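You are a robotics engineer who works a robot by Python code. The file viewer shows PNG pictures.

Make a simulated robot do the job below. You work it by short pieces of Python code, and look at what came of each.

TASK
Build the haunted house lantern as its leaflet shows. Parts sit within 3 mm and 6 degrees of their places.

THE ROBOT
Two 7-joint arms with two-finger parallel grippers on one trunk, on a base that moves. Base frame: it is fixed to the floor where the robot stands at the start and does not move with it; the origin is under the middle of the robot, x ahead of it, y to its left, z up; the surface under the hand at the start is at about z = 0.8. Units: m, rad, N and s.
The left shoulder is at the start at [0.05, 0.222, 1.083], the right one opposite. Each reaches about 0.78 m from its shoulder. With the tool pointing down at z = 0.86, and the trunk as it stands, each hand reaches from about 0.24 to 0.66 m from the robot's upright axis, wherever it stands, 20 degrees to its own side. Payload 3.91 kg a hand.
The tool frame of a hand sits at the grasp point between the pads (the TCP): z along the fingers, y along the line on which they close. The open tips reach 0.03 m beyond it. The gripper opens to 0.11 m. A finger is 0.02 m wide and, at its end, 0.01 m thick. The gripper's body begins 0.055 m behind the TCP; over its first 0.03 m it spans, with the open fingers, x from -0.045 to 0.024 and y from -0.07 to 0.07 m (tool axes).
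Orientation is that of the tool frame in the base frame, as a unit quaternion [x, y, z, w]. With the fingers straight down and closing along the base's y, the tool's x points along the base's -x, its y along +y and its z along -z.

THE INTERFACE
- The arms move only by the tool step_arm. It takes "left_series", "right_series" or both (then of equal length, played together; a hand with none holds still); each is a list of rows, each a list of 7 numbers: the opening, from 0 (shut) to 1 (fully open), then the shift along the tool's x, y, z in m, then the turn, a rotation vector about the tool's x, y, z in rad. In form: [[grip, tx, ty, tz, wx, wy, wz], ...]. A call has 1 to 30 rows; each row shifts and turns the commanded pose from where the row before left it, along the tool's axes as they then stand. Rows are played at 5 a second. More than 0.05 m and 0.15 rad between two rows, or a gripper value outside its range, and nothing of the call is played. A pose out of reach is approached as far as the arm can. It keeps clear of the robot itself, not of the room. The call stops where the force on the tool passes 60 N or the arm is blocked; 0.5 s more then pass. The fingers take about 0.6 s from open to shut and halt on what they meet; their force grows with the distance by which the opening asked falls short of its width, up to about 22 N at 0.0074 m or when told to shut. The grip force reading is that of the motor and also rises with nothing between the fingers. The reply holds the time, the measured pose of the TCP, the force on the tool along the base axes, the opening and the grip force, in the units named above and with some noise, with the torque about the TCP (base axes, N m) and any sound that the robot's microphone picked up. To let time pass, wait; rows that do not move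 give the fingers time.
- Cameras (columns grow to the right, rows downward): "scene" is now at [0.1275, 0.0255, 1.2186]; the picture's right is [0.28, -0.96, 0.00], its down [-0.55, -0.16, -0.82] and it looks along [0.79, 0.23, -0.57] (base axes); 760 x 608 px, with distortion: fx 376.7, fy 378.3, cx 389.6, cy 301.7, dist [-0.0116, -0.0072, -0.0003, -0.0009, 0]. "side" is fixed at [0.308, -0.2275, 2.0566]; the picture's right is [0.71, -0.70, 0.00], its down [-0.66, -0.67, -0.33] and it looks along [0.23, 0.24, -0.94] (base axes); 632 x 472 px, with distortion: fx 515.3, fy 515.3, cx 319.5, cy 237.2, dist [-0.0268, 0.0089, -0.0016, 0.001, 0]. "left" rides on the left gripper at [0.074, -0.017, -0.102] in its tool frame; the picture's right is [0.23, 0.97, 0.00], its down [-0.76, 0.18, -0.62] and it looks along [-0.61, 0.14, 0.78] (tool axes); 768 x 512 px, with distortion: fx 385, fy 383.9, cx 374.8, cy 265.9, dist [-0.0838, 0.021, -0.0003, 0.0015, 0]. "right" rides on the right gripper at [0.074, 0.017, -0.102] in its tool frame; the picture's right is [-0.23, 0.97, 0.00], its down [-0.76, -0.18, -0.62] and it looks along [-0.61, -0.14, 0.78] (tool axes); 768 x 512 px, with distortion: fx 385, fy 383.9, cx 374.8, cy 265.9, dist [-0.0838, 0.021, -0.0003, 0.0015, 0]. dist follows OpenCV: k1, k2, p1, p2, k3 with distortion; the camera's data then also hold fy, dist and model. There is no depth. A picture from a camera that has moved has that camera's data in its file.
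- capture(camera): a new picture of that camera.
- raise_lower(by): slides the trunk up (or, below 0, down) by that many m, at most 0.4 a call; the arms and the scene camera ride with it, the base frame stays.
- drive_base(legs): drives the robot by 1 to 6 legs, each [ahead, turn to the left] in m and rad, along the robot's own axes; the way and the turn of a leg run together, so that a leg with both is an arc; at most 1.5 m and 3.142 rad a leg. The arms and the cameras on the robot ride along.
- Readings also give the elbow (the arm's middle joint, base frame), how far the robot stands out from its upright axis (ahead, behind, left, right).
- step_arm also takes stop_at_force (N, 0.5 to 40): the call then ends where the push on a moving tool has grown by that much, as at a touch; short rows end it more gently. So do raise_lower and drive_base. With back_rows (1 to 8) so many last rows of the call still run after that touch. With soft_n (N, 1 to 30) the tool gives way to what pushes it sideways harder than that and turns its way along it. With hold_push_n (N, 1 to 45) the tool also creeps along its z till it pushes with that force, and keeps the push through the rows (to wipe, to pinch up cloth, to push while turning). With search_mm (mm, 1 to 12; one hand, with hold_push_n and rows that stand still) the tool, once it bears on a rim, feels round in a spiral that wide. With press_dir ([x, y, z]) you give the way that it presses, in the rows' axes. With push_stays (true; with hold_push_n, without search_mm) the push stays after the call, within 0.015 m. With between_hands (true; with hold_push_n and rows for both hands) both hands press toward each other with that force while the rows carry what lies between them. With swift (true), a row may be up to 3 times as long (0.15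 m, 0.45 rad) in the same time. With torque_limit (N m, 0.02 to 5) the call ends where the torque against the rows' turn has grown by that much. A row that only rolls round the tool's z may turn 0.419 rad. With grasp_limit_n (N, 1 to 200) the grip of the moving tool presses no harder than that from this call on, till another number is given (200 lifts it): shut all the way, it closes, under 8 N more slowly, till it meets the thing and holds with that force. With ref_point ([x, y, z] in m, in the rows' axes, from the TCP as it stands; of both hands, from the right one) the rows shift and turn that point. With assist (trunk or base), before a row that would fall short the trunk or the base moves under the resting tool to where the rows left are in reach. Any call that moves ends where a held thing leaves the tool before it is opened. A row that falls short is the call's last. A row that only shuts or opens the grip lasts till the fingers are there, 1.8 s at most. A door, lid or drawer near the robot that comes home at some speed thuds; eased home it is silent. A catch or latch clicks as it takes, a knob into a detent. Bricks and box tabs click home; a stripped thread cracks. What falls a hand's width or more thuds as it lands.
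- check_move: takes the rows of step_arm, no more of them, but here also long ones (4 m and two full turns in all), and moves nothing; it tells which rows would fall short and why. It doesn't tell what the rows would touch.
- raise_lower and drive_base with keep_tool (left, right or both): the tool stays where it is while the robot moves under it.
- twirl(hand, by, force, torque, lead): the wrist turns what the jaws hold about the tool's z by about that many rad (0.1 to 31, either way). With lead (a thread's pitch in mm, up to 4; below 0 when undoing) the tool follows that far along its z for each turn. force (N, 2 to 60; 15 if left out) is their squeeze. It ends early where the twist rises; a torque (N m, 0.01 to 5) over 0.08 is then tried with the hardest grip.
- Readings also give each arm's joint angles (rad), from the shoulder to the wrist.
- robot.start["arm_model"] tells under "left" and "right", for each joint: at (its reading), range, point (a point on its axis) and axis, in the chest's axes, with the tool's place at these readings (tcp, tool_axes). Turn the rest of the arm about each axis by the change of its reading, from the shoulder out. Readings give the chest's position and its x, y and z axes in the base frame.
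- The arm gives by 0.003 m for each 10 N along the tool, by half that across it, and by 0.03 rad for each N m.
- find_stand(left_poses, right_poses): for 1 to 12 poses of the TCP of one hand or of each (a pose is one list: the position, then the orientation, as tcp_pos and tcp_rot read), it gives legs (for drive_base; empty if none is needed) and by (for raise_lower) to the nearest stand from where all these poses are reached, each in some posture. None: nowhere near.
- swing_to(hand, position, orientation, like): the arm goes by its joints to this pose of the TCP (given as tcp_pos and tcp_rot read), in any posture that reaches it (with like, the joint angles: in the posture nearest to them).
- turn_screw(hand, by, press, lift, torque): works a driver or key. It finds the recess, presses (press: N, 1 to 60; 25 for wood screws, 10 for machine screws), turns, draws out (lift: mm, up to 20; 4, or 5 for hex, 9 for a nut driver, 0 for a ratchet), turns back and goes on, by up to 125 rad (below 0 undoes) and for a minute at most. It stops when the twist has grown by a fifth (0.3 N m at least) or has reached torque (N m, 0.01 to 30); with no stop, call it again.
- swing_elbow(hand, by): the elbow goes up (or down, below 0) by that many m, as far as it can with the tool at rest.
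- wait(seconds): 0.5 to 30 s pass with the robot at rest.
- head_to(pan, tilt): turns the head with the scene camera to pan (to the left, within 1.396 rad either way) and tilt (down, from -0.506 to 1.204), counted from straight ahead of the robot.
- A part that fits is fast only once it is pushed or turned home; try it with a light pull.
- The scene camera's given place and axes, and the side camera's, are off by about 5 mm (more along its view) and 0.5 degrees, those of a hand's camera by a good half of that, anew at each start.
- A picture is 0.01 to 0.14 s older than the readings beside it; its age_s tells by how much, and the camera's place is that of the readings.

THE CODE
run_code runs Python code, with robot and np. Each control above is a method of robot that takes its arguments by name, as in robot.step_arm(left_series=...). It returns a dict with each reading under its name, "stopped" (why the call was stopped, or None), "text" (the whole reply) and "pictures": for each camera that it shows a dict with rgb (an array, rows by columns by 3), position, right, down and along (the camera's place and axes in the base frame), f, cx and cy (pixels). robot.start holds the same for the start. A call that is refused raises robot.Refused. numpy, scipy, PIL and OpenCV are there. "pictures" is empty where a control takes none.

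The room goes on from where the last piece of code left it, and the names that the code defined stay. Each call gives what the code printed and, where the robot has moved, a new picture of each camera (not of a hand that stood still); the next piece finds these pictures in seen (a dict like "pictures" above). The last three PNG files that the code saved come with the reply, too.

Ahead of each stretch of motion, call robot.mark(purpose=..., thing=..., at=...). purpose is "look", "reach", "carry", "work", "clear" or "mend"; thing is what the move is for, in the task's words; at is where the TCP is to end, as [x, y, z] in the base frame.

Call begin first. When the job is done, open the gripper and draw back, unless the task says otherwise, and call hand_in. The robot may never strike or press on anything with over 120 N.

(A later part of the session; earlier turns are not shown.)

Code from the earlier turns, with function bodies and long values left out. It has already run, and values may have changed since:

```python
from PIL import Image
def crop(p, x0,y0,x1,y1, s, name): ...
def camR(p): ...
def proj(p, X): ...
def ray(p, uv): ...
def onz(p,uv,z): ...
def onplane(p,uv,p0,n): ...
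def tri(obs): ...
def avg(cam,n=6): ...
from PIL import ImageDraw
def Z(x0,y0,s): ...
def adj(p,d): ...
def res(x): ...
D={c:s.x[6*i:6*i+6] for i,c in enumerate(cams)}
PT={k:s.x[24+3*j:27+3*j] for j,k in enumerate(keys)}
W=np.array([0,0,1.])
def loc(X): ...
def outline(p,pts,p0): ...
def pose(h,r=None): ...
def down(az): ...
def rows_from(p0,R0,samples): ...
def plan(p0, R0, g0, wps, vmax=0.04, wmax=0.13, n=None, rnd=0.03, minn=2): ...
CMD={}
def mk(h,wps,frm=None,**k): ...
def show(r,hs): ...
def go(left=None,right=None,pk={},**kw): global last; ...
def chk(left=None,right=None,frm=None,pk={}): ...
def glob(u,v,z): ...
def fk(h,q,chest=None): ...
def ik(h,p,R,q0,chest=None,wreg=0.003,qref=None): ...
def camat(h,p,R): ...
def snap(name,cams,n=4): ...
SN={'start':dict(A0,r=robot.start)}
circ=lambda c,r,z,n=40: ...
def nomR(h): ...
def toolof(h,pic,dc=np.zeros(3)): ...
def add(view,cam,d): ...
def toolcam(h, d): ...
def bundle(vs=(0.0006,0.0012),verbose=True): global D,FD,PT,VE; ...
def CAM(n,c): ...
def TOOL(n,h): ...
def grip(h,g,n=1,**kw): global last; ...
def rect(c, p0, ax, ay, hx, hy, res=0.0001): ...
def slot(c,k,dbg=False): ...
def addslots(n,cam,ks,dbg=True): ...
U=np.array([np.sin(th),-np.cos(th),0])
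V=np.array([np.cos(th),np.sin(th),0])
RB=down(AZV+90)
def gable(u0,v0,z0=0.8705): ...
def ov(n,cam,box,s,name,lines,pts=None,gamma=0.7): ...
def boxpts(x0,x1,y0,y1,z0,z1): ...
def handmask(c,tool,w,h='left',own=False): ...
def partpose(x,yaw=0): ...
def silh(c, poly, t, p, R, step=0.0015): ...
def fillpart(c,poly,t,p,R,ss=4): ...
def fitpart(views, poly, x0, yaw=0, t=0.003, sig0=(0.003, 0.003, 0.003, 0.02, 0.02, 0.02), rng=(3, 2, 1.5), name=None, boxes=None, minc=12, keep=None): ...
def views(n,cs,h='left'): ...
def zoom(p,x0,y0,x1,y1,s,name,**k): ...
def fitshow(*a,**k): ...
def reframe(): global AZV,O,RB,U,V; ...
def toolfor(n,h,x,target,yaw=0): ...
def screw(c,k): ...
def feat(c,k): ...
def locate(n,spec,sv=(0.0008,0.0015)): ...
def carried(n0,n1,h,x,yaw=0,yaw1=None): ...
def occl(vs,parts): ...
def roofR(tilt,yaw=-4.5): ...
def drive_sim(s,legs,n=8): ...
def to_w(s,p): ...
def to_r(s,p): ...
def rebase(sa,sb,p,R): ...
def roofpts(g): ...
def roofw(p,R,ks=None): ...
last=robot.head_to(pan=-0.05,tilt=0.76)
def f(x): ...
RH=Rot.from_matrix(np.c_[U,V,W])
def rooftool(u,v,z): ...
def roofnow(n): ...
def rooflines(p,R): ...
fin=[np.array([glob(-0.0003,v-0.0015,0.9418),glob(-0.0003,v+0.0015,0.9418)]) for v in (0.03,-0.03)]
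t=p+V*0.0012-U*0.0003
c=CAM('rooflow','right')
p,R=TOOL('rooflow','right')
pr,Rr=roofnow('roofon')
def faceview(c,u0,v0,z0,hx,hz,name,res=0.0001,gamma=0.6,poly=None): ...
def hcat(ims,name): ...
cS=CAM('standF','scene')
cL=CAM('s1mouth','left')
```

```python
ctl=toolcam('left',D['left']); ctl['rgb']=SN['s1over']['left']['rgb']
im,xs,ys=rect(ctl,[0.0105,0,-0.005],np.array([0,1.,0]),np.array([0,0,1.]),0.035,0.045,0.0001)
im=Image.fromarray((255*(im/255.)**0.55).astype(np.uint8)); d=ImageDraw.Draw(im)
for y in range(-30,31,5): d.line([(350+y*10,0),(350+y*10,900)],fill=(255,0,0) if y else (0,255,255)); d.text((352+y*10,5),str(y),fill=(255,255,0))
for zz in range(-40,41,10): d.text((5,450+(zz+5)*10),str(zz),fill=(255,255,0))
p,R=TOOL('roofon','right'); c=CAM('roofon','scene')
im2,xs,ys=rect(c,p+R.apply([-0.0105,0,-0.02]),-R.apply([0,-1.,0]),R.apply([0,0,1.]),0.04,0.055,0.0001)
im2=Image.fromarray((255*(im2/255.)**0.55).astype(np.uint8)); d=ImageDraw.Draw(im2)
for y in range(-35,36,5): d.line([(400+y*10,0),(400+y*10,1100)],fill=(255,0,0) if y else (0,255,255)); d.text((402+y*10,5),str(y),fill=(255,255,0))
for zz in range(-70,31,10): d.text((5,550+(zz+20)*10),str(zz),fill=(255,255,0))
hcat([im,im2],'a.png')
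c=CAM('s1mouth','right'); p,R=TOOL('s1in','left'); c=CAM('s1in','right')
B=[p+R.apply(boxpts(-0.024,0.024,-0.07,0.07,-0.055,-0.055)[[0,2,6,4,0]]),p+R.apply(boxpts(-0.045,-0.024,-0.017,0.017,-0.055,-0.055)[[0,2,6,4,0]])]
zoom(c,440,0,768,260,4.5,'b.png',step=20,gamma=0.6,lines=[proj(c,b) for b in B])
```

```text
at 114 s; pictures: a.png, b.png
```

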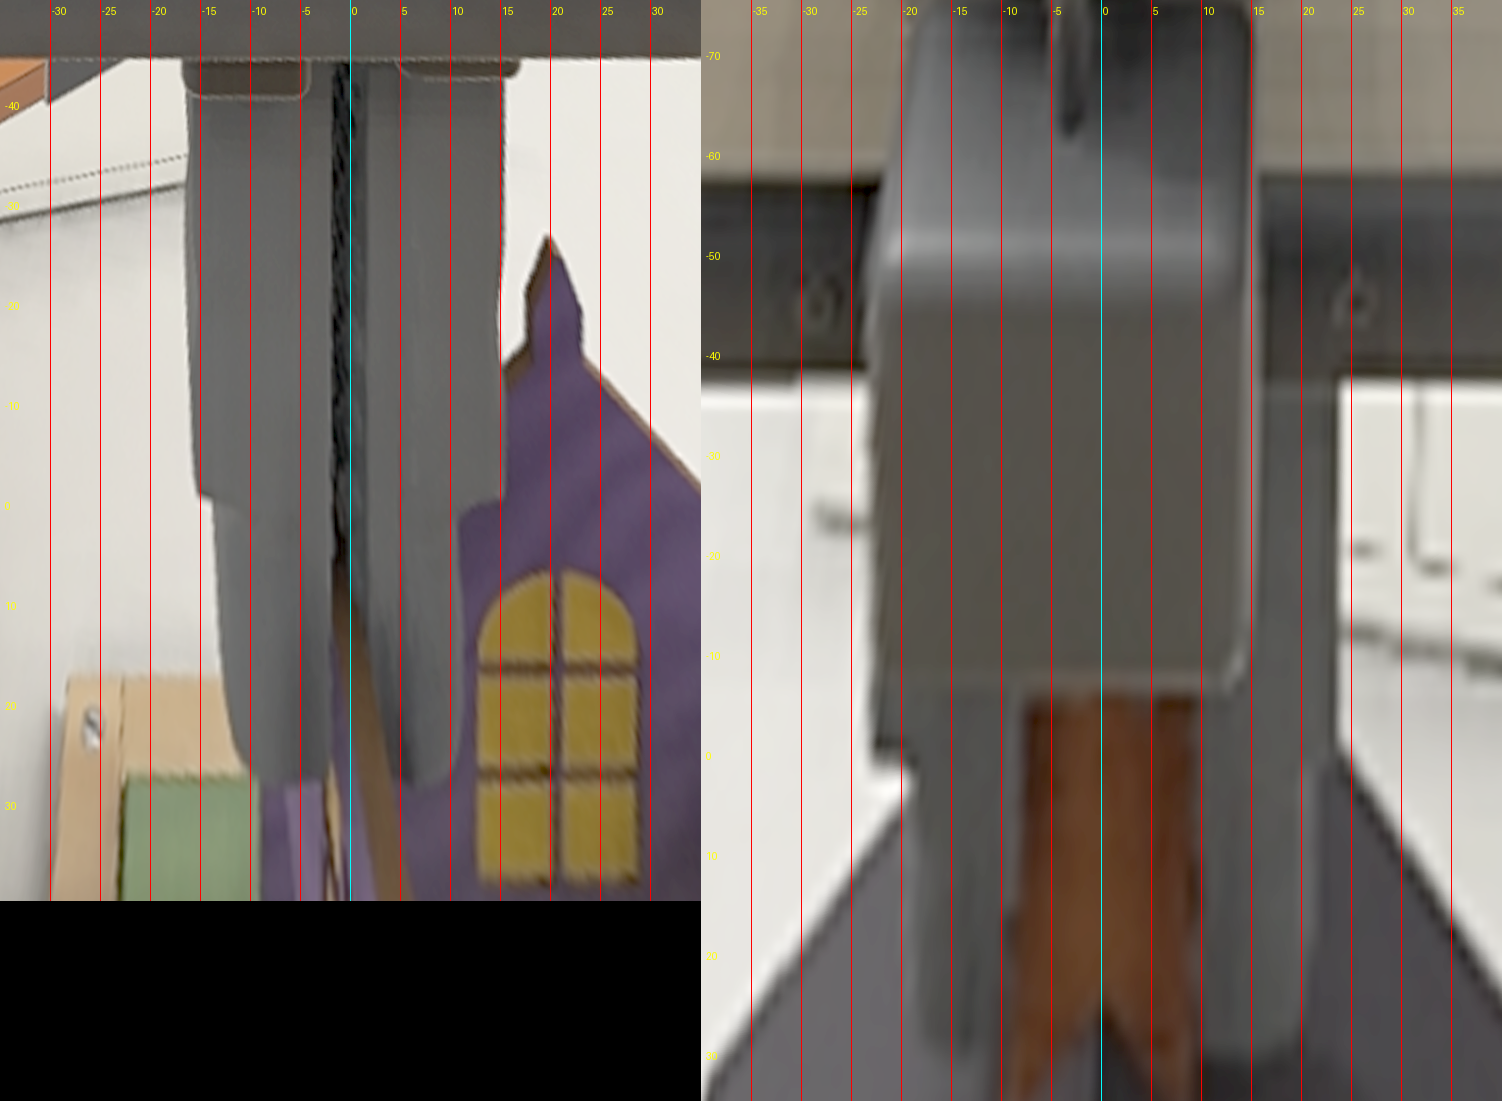

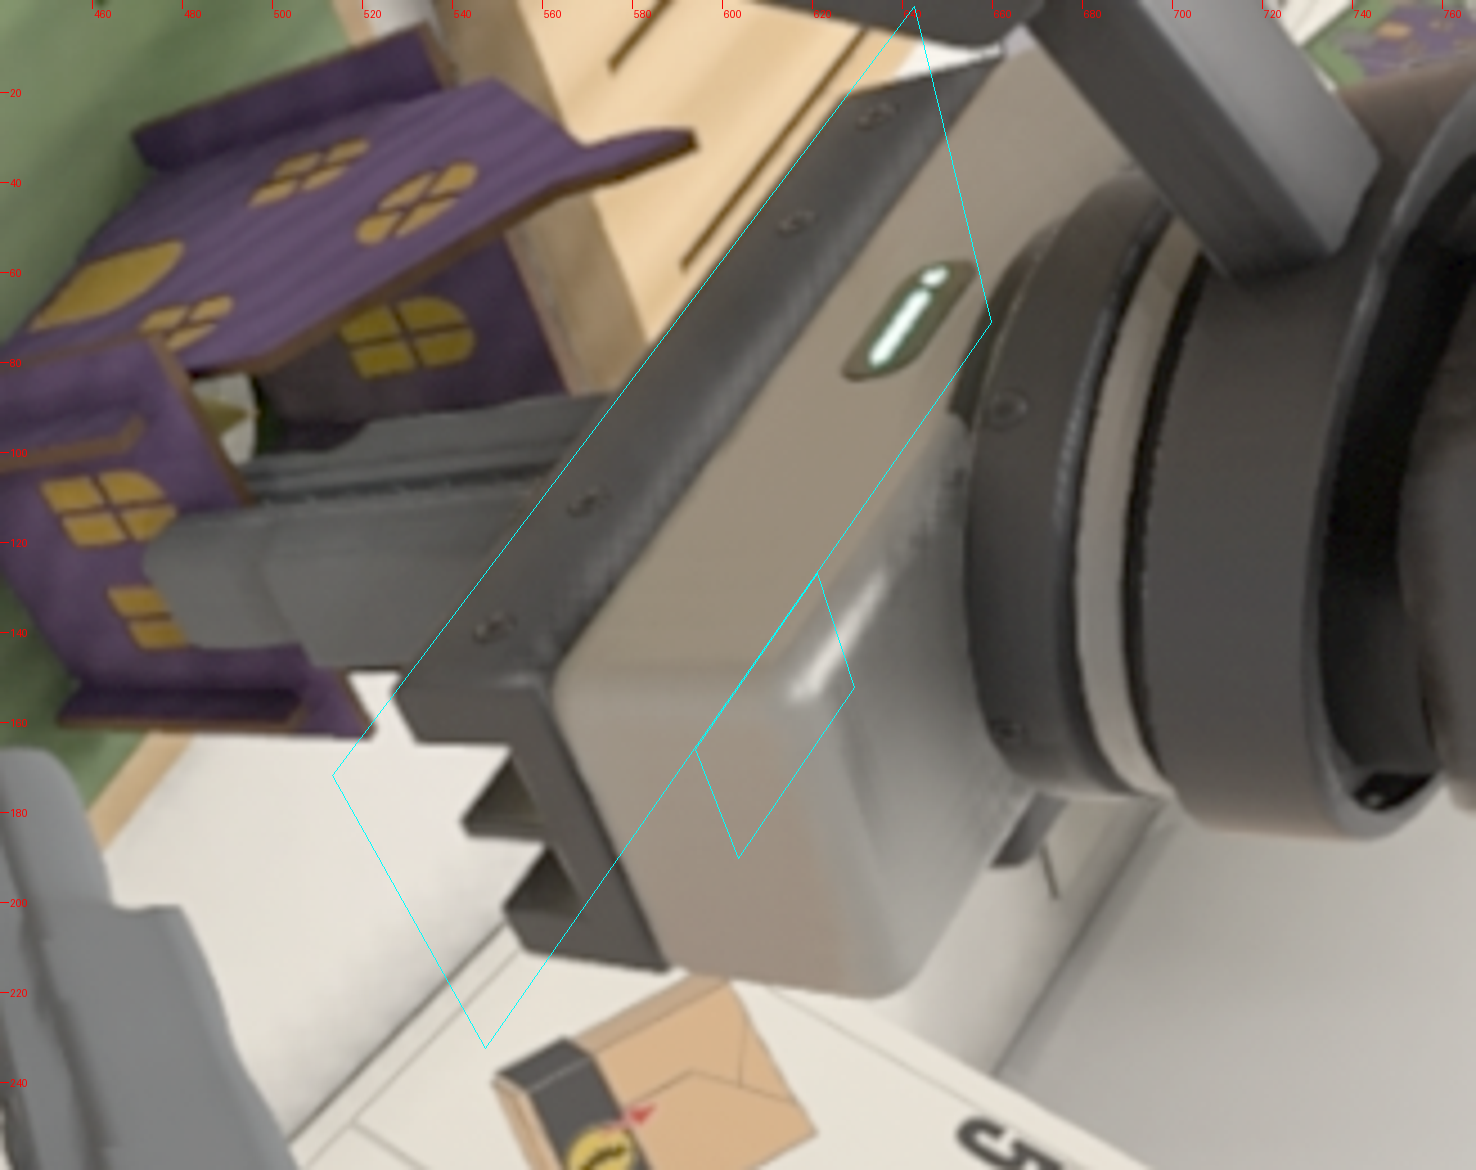

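```python
p,R=TOOL('roofon','right')
robot.mark(purpose='clear',thing='roof',at=(p+W*0.05).tolist())
grip('right',0.29)
CMD['right']=(p,R)
robot.mark(purpose='reach',thing='bat',at=glob(0.1753,0.0315,0.8665).tolist())
go(right=[(p+W*0.05,R,0.29),(glob(0.1753,0.0315,0.975),RB,0.2),(glob(0.1753,0.0315,0.892),RB,0.18)],pk=dict(vmax=0.03,rnd=0.02,wmax=0.135))
S=snap('overbat',['left','right','scene'],4)
p,R=TOOL('overbat','right'); print(loc(p)*1000,R.as_matrix())
hb=[(2.3,30.5),(3.8,25),(12.3,32),(26.2,31),(20,19.8),(9.5,14.8),(4,18.8),(4,-7),(3,-8)]
BAT=hb+[(-a,b) for a,b in hb[::-1]]
xbat=fitshow(views('overbat',['right'],'right'),BAT,[0.1753,0.0315,0.8193,0,0,0],sig0=(0.002,0.002,0.0007,0.01,0.003,0.01),keep=lambda P:P[:,2]>2,name='a.png',rng=(5,3,2))
locate('overbat',{'left':['tree','tomb','sNR','sFL'],'scene':['fence','tomb','tree','sNL','sNR','sFL']})
pr,Rr=roofnow('roofon')
ov('overbat','scene',(300,250,420,400),8,'c.png',rooflines(pr,Rr)[:1]+[roofw(pr,Rr,['cFL','cFR','cNR','cNL','cFL']),roofw(pr,Rr,['s1','s2','s3','s4','s1'])],gamma=0.5)
```

```text
right pos [0.504  0.0427 0.9579] loc [ -0.   -4.8 957.9] az 21.06 z [ 0.2486  0.0946 -0.964 ] w 0.0318 gf 0.0 F [-0.6, 0.1, 0.2] [-0.04, 0.48, 0.2] T [-0.03, -0.02, -0.04] q [1.724, 0.236, -1.539, 1.796, -1.681, 1.607, 1.578]
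t 114.6 stopped None chest [0.1255, -0.127, 1.0831] ["right joints allow a turn about the tool's z of: [1.396, -4.538]"]
right pos [ 0.5999 -0.1093  0.8914] loc [176.5  29.3 891.4] az 111.35 z [-0.0028 -0.0005 -1.    ] w 0.0206 gf 0.1 F [-0.5, -0.3, 0.5]  T [0.0, -0.03, 0.0] q [1.508, 0.721, -1.496, 1.777, -1.609, 1.614, -0.499]
t 118.7 stopped None chest [0.1255, -0.127, 1.0832] ["right joints allow a turn about the tool's z of: [3.491, -2.443]"]
left cam in tool [ 0.0737 -0.0164 -0.1018] [-0.6053  0.1416  0.7833] fk-reading [-0.0008 -0.0009 -0.0001]
right cam in tool [ 0.0753  0.018  -0.102 ] [-0.6069 -0.1401  0.7824] fk-reading [ 0.0001  0.001  -0.0002]
[[175.1642  30.3866 891.3714]] [[-0.3632  0.9317 -0.0008]
 [ 0.9317  0.3632  0.0003]
 [ 0.0005 -0.0007 -1.    ]]
  n 71 median -0.0 mad 0.12
fit mm [175.35  29.99 819.43] deg [-0.04 -0.02 -0.11]
left [-0.8 -0.4  0.4  0.3 -0.6 -0.1] res {'tree': 0.06, 'tomb': 0.4, 'sNR': 0.45, 'sFL': 0.18}
scene [-0.2 -0.3  0.7  0.3  0.1  0. ] res {'fence': 0.03, 'tomb': 0.05, 'tree': 0.21, 'sNL': 0.18, 'sNR': 0.58, 'sFL': 2.31}
at 119 s; pictures: scene, right, side, a.png, c.png
```

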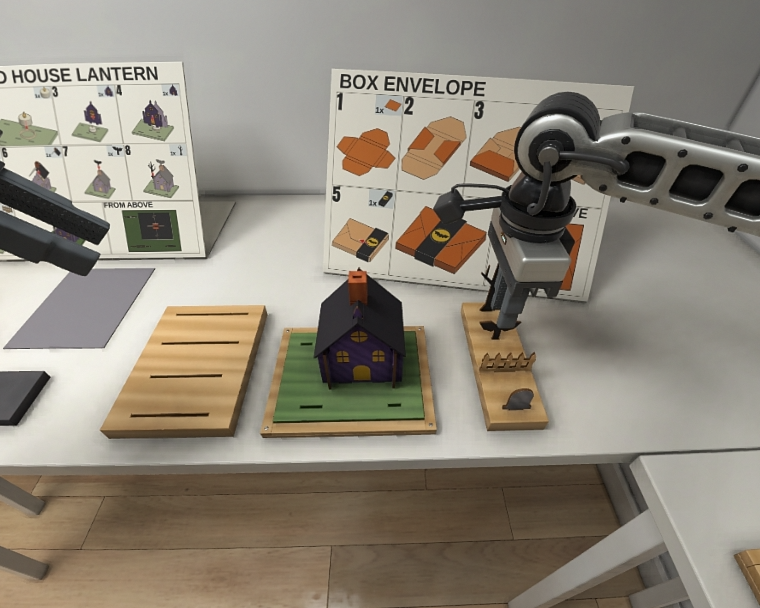

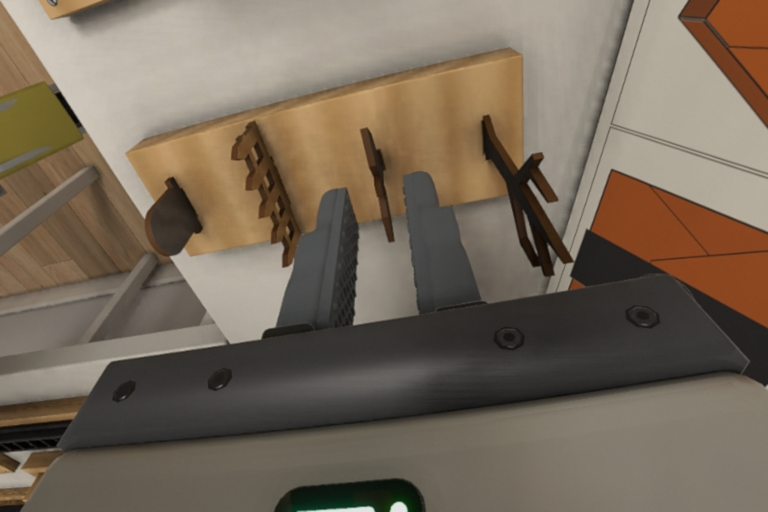

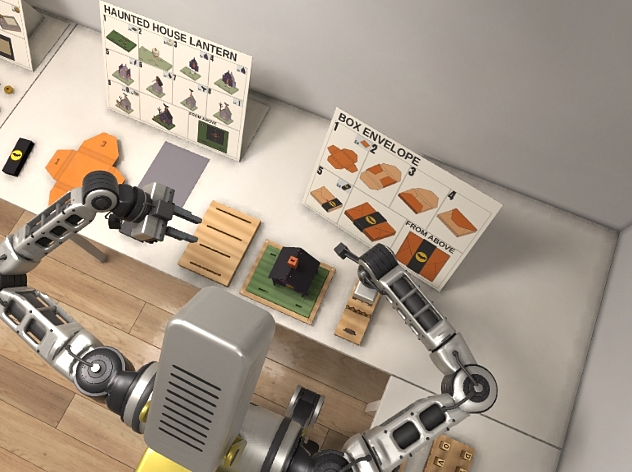

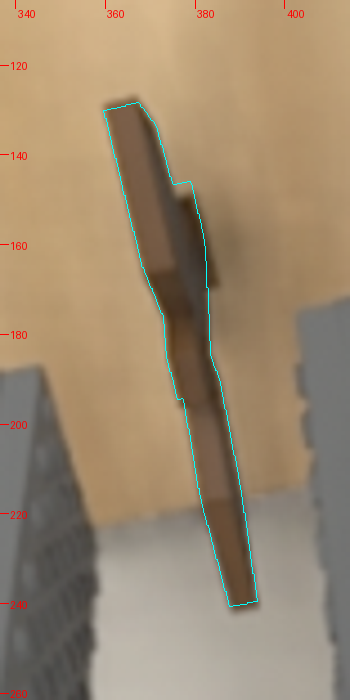

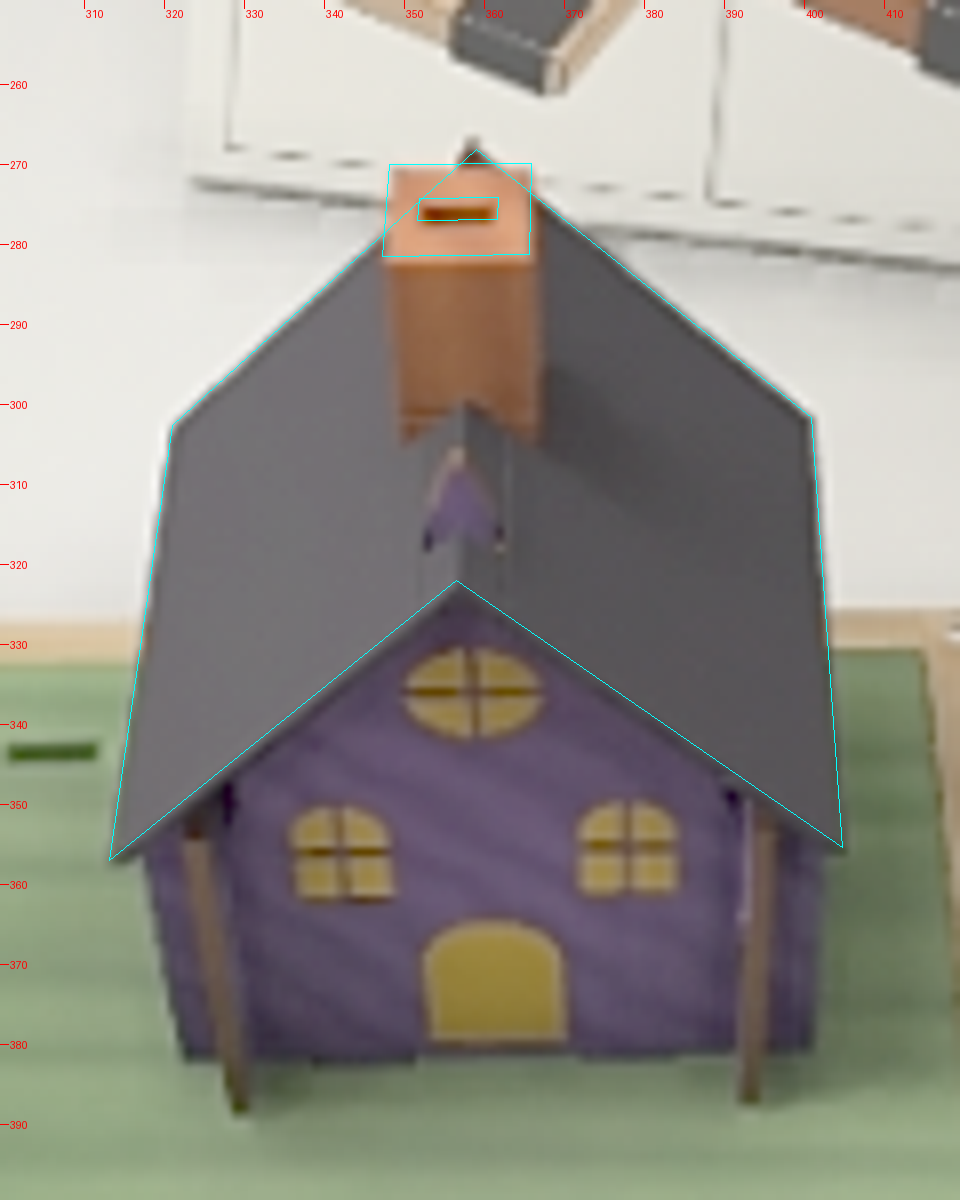

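```python
p,R=TOOL('overbat','right'); CMD['right']=(p,R)
go(right=[(glob(xbat[0],xbat[1],0.8662),R,0.11)],pk=dict(vmax=0.008),stop_at_force=3)
if not last['stopped']:
    grip('right',0.0)
    S=snap('gripbat',['right'],3)
    p,R=TOOL('gripbat','right'); print(loc(p)*1000); CMD['right']=(p,R)
    F=np.array(last['right_ft_force'])
    if last['right_gripper_width']<0.005 and np.linalg.norm(F)<5:
        robot.mark(purpose='carry',thing='bat',at=glob(0,0,1.002).tolist())
        go(right=[(p+W*0.04,R,0),(glob(0.08,0.008,1.032),RB,0),(glob(0,0.0003,1.034),RB,0),(glob(0,0.0003,1.024),RB,0)],pk=dict(vmax=0.022,rnd=0.015))
        S=snap('batover',['left','right','scene'],4)
        p,R=TOOL('batover','right'); print(loc(p)*1000,R.as_matrix())
        zoom(CAM('batover','right'),290,70,470,280,6,'a.png',gamma=0.55)
        zoom(CAM('batover','scene'),310,190,410,310,10,'b.png',gamma=0.55)
        zoom(CAM('batover','left'),280,160,400,290,8,'c.png',gamma=0.55)
```

```text
right pos [ 0.6009 -0.1075  0.8672] loc [175.1  30.9 867.2] az 111.35 z [-0.0011 -0.0017 -1.    ] w 0.0124 gf 0.1 F [0.8, -0.7, -0.1]  T [-0.02, 0.01, 0.01] q [1.464, 0.719, -1.518, 1.773, -1.653, 1.569, -0.501]
t 120.2 stopped None chest [0.1255, -0.127, 1.0833] ["right joints allow a turn about the tool's z of: [3.491, -2.443]"]
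right pos [ 0.6009 -0.1075  0.867 ] loc [175.1  30.9 867. ] az 111.35 z [-0.0011 -0.0017 -1.    ] w 0.0024 gf 21.7 F [0.3, -0.8, -0.2] [-0.13, 0.33, -0.19] T [-0.01, -0.01, 0.03] q [1.463, 0.719, -1.518, 1.773, -1.653, 1.569, -0.501]
t 120.8 stopped None chest [0.1255, -0.127, 1.0833] ["right joints allow a turn about the tool's z of: [3.491, -2.443]"]
right cam in tool [ 0.0738  0.0165 -0.0998] [-0.6059 -0.1401  0.7831] fk-reading [-0.0011 -0.0002 -0.0003]
[[175.1963  30.4851 864.6783]]
right pos [0.5094 0.0442 1.0268] loc [   0.6    0.8 1026.8] az 111.35 z [-0.0017  0.0011 -1.    ] w 0.0024 gf 21.8 F [0.3, 0.1, 0.5]  T [-0.05, -0.03, 0.0] q [1.826, 0.187, -1.447, 1.487, -1.332, 1.758, -0.211]
t 124.3 stopped None chest [0.1256, -0.1265, 1.081] ["right joints allow a turn about the tool's z of: [3.84, -2.793]"]
left cam in tool [ 0.0738 -0.0163 -0.1018] [-0.6056  0.1412  0.7832] fk-reading [-0.001  -0.0001 -0.0003]
right cam in tool [ 0.075   0.0166 -0.1004] [-0.6073 -0.1406  0.782 ] fk-reading [-0.0001  0.0004 -0.0004]
[[  -0.4354    0.4278 1025.2054]] [[-0.3641  0.9314 -0.0009]
 [ 0.9314  0.3641  0.0011]
 [ 0.0014 -0.0005 -1.    ]]
at 124 s; pictures: scene, right, side, a.png, b.png, c.png
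```

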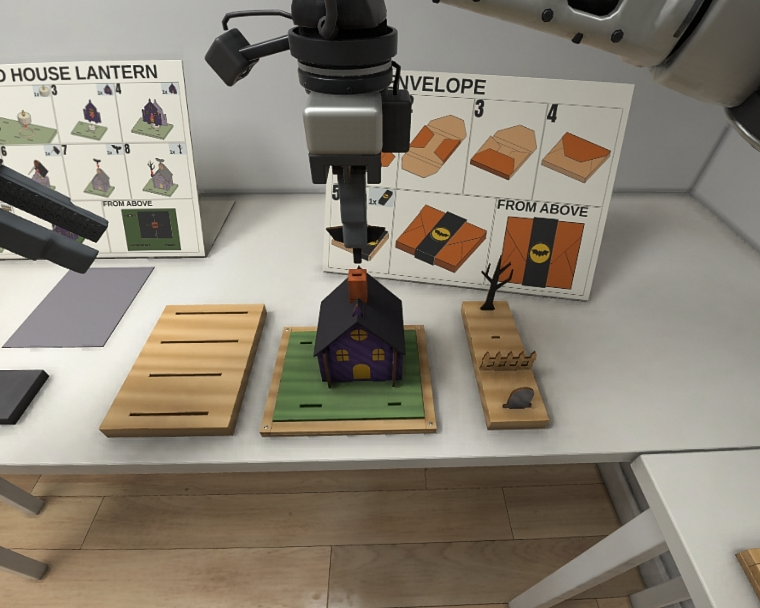

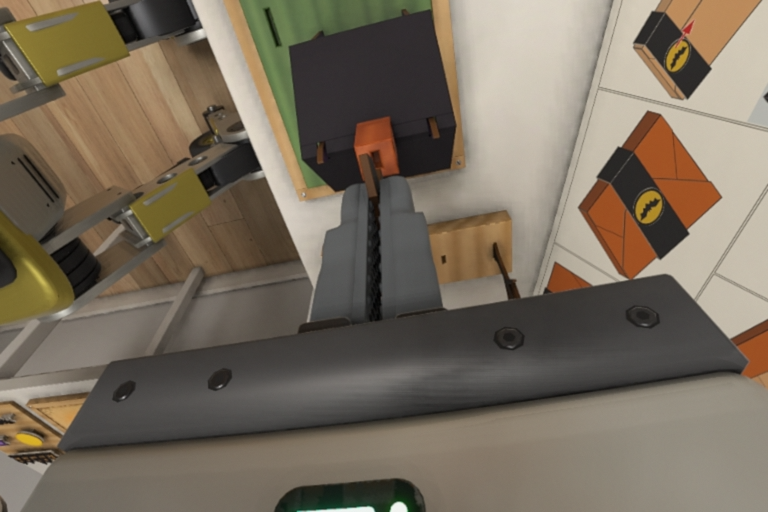

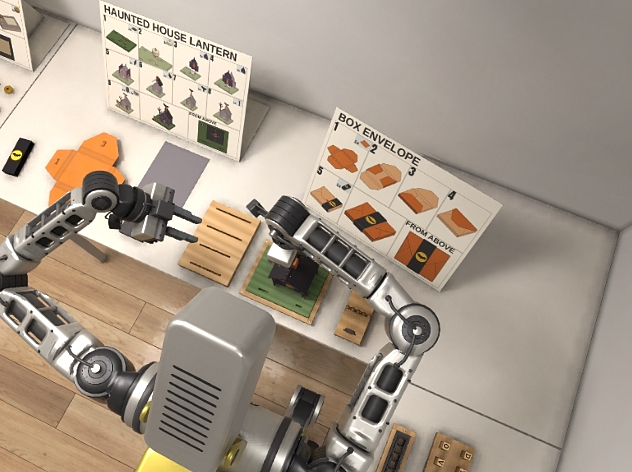

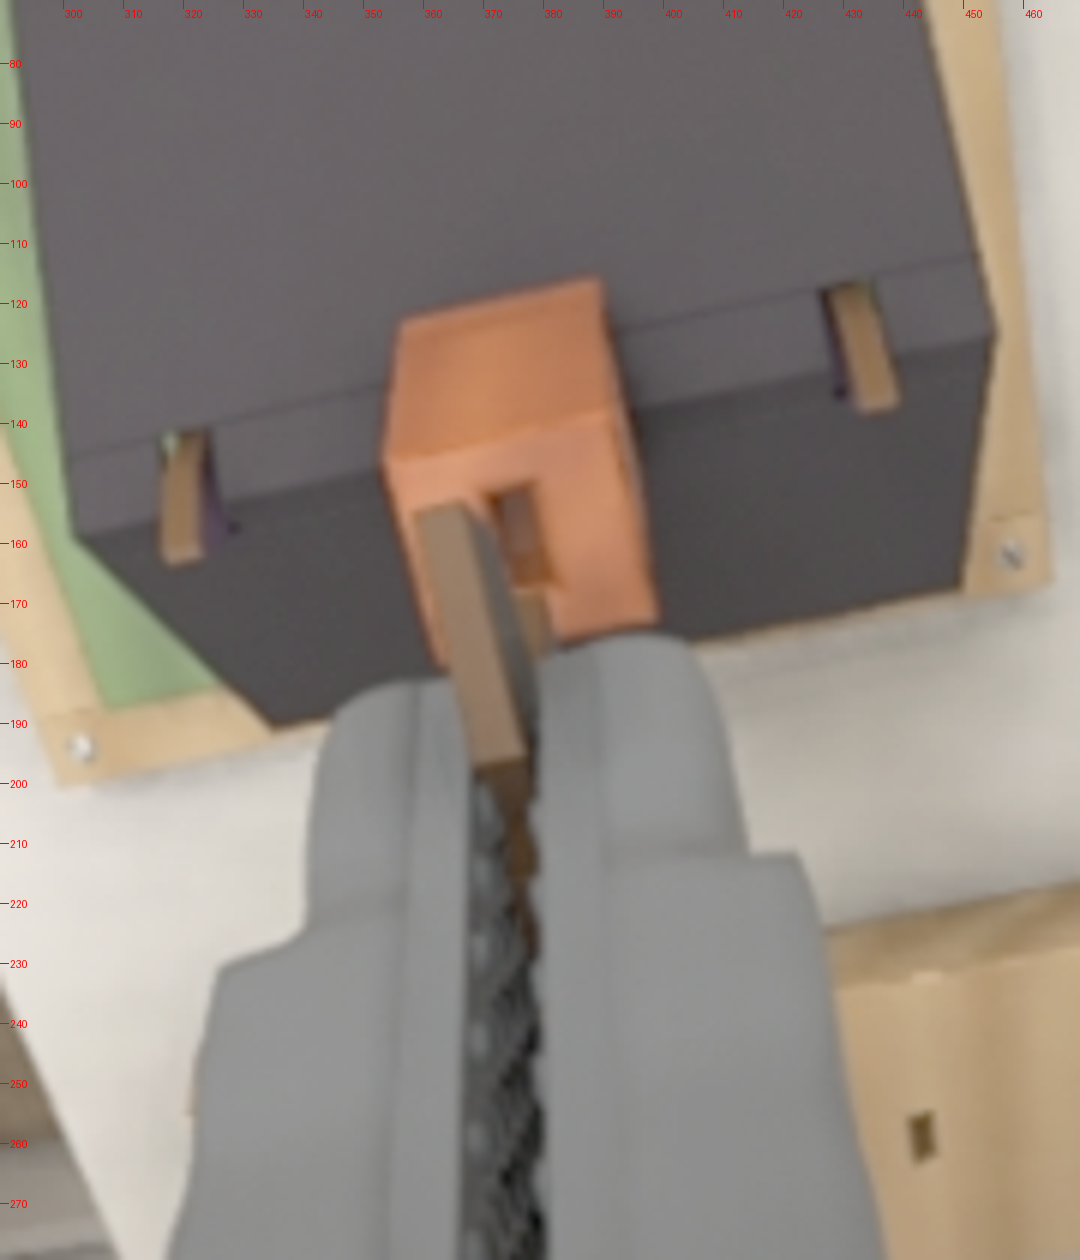

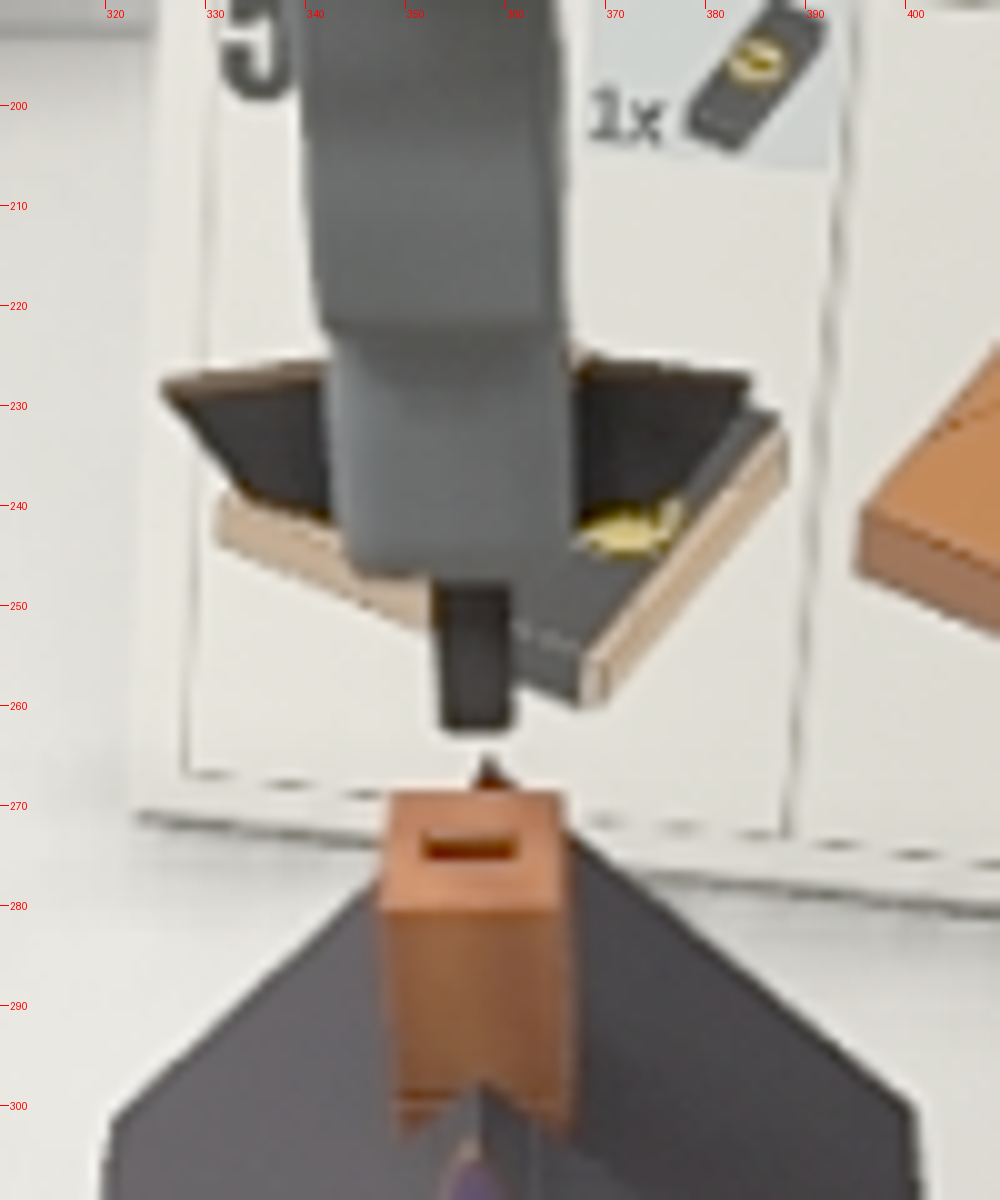

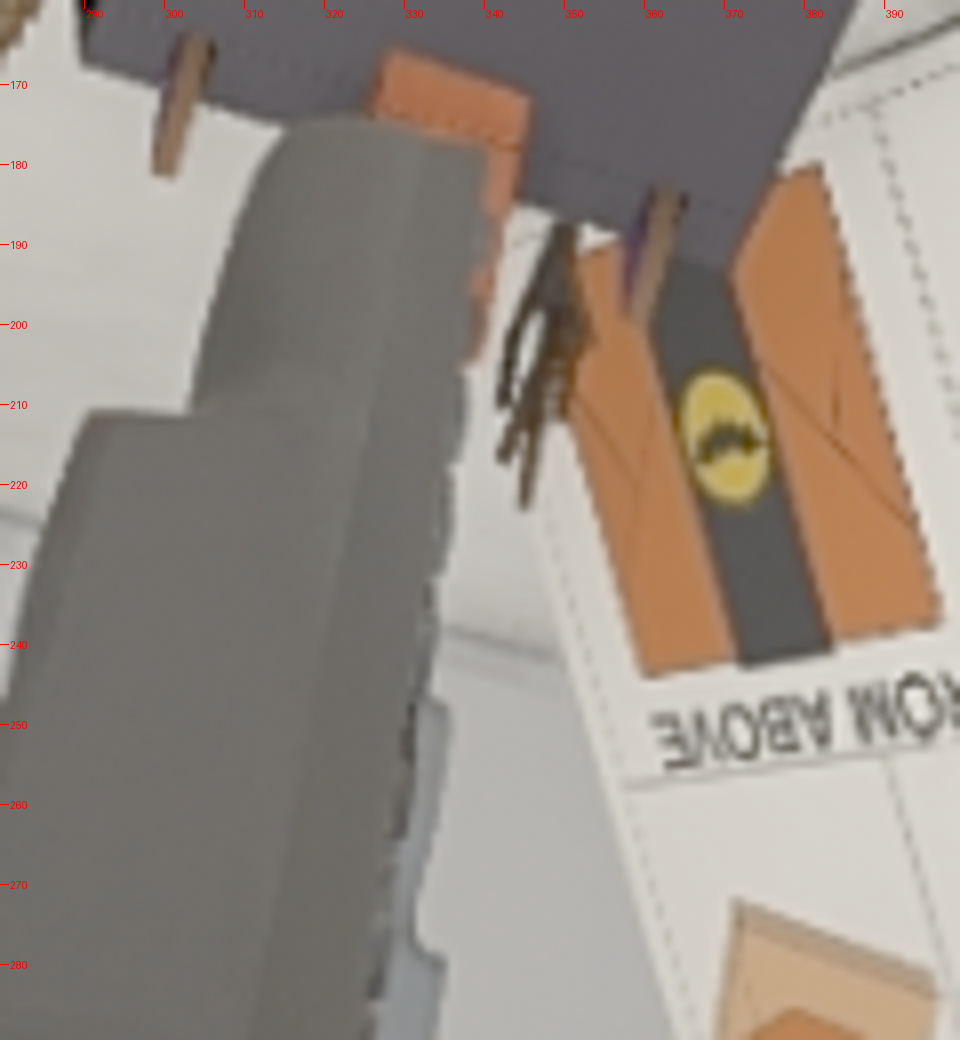

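```python
for c in ['left','right','scene']:
    cc=CAM('batover',c)
    print(c,{k:np.round(proj(cc,PT[k][None])[0]).tolist() for k in ['tree','fence','tomb','sNL','sNR','sFL','sFR']})
    Image.fromarray(np.clip(cc['rgb'],0,255).astype(np.uint8)).save(f'/tmp/bo_{c}.png')
```

```text
left {'tree': [414.0, 44.0], 'fence': [309.0, 8.0], 'tomb': [282.0, 71.0], 'sNL': [299.0, -56.0], 'sNR': [254.0, 79.0], 'sFL': [460.0, 34.0], 'sFR': [367.0, 124.0]}
right {'tree': [396.0, -36.0], 'fence': [273.0, 28.0], 'tomb': [314.0, 151.0], 'sNL': [217.0, -39.0], 'sNR': [303.0, 195.0], 'sFL': [429.0, -104.0], 'sFR': [459.0, 163.0]}
scene {'tree': [306.0, 342.0], 'fence': [310.0, 405.0], 'tomb': [394.0, 403.0], 'sNL': [265.0, 426.0], 'sNR': [430.0, 423.0], 'sFL': [287.0, 329.0], 'sFR': [419.0, 327.0]}
at 124 s; pictures: bo_left.png, bo_right.png, bo_scene.png
```

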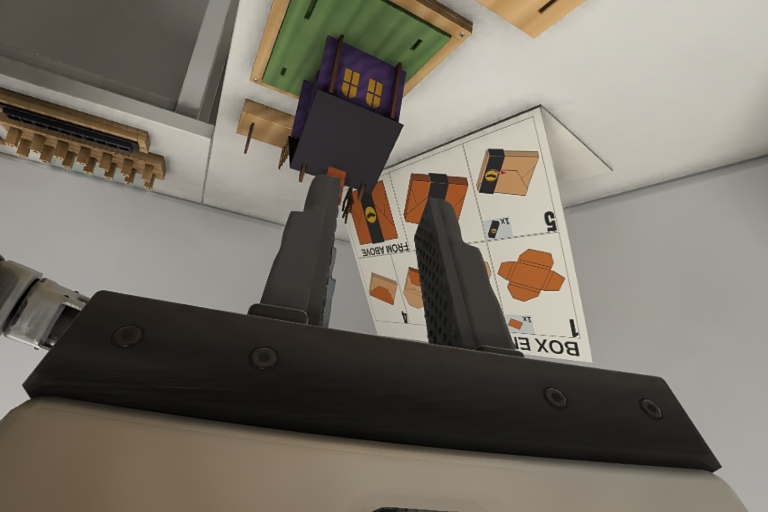

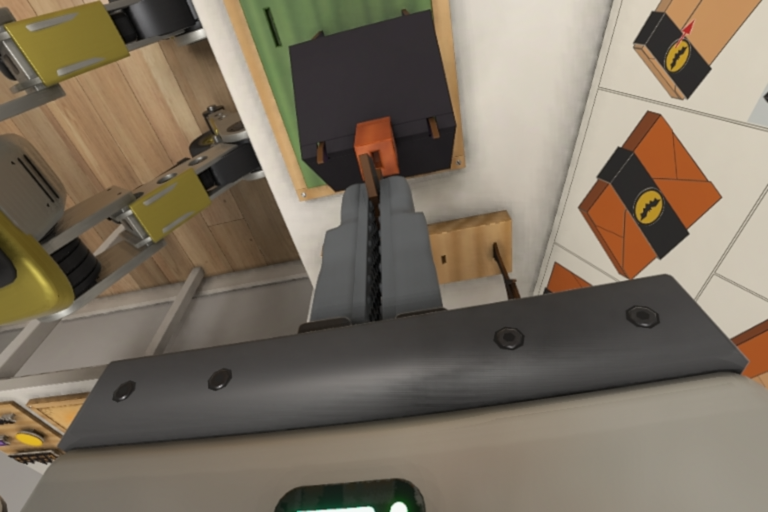

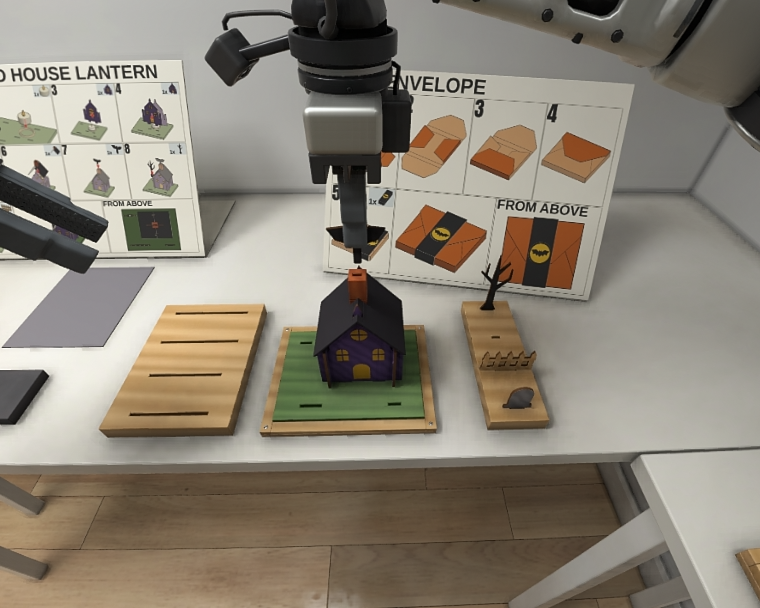

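```python
locate('batover',{'scene':['fence','tomb','tree','sNL','sNR'],'left':['tree','tomb','sNR','sFL'],'right':['fence','sNR','sFR']})
cs=CAM('batover','scene'); cr=CAM('batover','right'); cl=CAM('batover','left')
zs=Z(310,190,10); zr=Z(290,70,6)
xb=carried('gripbat','batover','right',xbat if len(xbat)==6 else np.r_[xbat,0,0,0])
print(xbat,np.round(xb[:3]*1000,2),np.degrees(xb[3:]))
zoom(cr,335,105,415,205,9,'/tmp/a.png',gamma=0.6,step=10)
zoom(cs,325,215,395,305,10,'/tmp/b.png',gamma=0.6,step=10)
zoom(cl,300,140,400,230,9,'/tmp/c.png',gamma=0.6,step=10)
```

```text
scene [-0.2 -0.4  0.3  0.6  0.   0.2] res {'fence': 0.06, 'tomb': 0.12, 'tree': 0.22, 'sNL': 0.22, 'sNR': 0.49}
left [-0.9 -0.3  0.5  0.2 -0.7 -0.1] res {'tree': 0.11, 'tomb': 0.47, 'sNR': 0.43, 'sFL': 0.27}
right [ 0.3  0.3  0.1 -0.4  0.2  0.5] res {'fence': 0.04, 'sNR': 0.07, 'sFR': 0.12}
[ 0.1753  0.03    0.8194 -0.0007 -0.0003 -0.0019] [  0.09   0.26 980.06] [ 0.026   0.0028 -0.1916]
at 124 s; pictures: a.png, b.png, c.png
```

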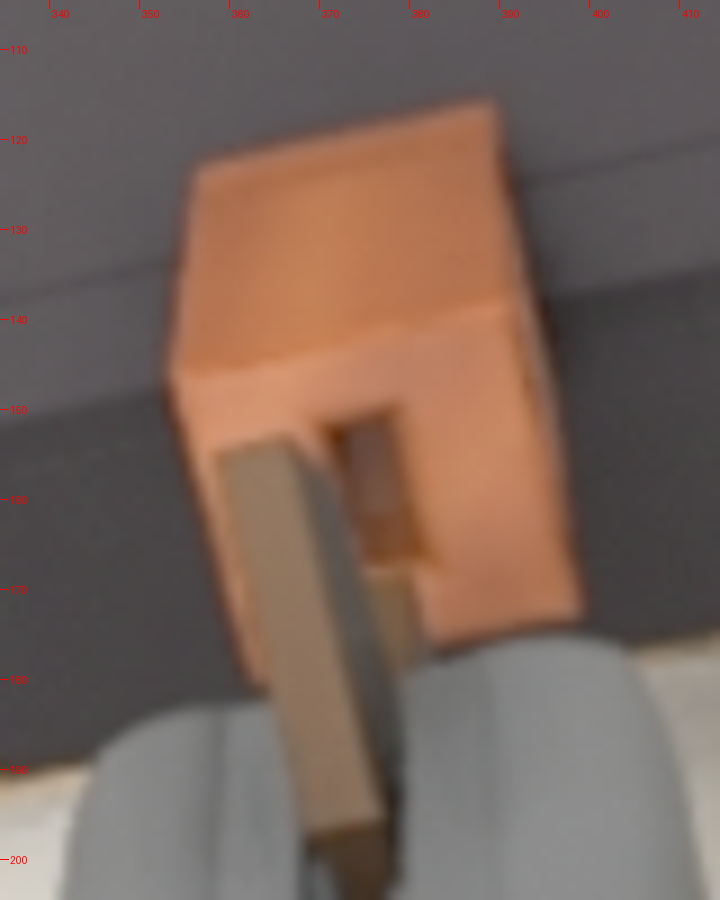

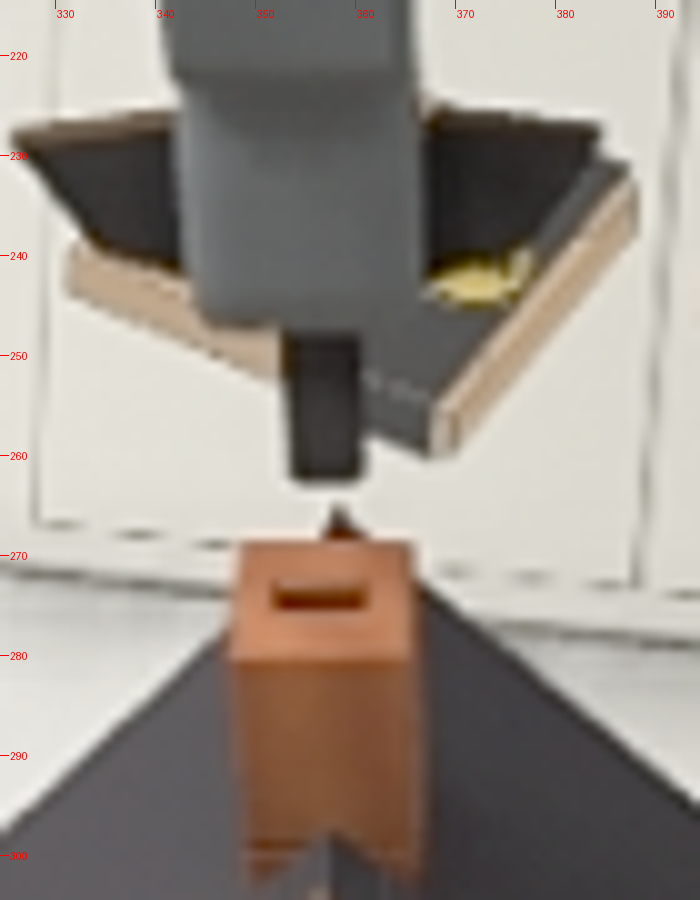

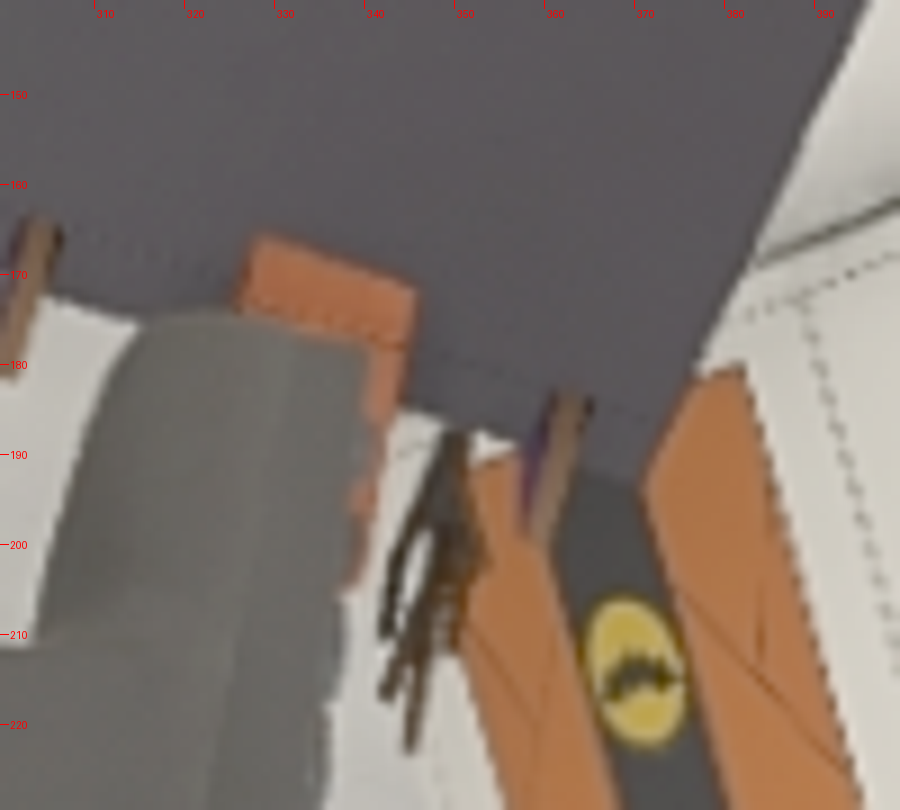

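```python
zr=Z(335,105,9); zs=Z(325,215,10)
P=[]
for a,b in [((170,376),(231,659)),((513,303),(240,542)),((583,614),(413,543))]:
    X,e=tri([(cr,zr(*a)),(cs,zs(*b))]); P.append(loc(X)[0]); print(np.round(loc(X)[0]*1000,2),e)
zc=0.955
for z in (0.954,0.955,0.956):
    print(z,'slot right',np.round(loc(onz(cr,np.array([zr(312,425),zr(400,405),zr(440,564)]),z))*1000,2).tolist())
    print(z,'slot scene',np.round(loc(onz(cs,np.array([zs(273,580),zs(368,581),zs(368,610),zs(273,609)]),z))*1000,2).tolist())
    print(z,'top right',np.round(loc(onz(cr,np.array([zr(170,376),zr(513,303),zr(583,614),zr(250,683)]),z))*1000,2).tolist())
    print(z,'top scene',np.round(loc(onz(cs,np.array([zs(240,542),zs(413,543),zs(413,659),zs(231,659)]),z))*1000,2).tolist())
xb2=fitshow(views('batover',['scene','right'],'right'),BAT,xb,sig0=(0.002,0.002,0.002,0.01,0.01,0.01),rng=(2,1.5,1),name='/tmp/a.png')
```

```text
[ -9.22  -9.06 954.81] [array([0.4, 0.7]), array([-0.3,  0.2])]
[ -9.16   9.02 954.93] [array([0.4, 0.6]), array([-0.3,  0.1])]
[  8.65   9.24 954.48] [array([0.1, 0.2]), array([-0.1,  0.1])]
0.954 slot right [[-5.0, -2.69, 954.0], [-5.04, 2.05, 954.0], [4.18, 2.22, 954.0]]
0.954 slot scene [[-5.38, 4.26, 954.0], [4.26, 3.93, 954.0], [4.37, -0.61, 954.0], [-5.18, -0.29, 954.0]]
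0.954 top right [[-9.27, -9.28, 954.0], [-9.12, 8.89, 954.0], [8.76, 9.19, 954.0], [8.73, -9.43, 954.0]]
0.954 top scene [[-9.02, 10.39, 954.0], [8.73, 9.93, 954.0], [9.02, -8.19, 954.0], [-9.01, -7.87, 954.0]]
0.955 slot right [[-5.39, -2.59, 955.0], [-5.43, 2.12, 955.0], [3.74, 2.29, 955.0]]
0.955 slot scene [[-5.27, 3.05, 955.0], [4.33, 2.73, 955.0], [4.45, -1.8, 955.0], [-5.07, -1.48, 955.0]]
0.955 top right [[-9.64, -9.14, 955.0], [-9.49, 8.92, 955.0], [8.29, 9.22, 955.0], [8.26, -9.29, 955.0]]
0.955 top scene [[-8.9, 9.16, 955.0], [8.78, 8.7, 955.0], [9.08, -9.35, 955.0], [-8.88, -9.03, 955.0]]
0.956 slot right [[-5.78, -2.49, 956.0], [-5.82, 2.2, 956.0], [3.29, 2.37, 956.0]]
0.956 slot scene [[-5.15, 1.84, 956.0], [4.41, 1.52, 956.0], [4.52, -2.99, 956.0], [-4.96, -2.67, 956.0]]
0.956 top right [[-10.01, -9.0, 956.0], [-9.85, 8.96, 956.0], [7.82, 9.26, 956.0], [7.79, -9.15, 956.0]]
0.956 top scene [[-8.77, 7.92, 956.0], [8.83, 7.47, 956.0], [9.13, -10.51, 956.0], [-8.76, -10.19, 956.0]]
  n 47 median -0.13 mad 0.25
  n 6 median 0.0 mad 0.06
fit mm [  1.3   -0.07 978.62] deg [-0.02 -0.18 -0.07]
at 124 s; pictures: a.png
```

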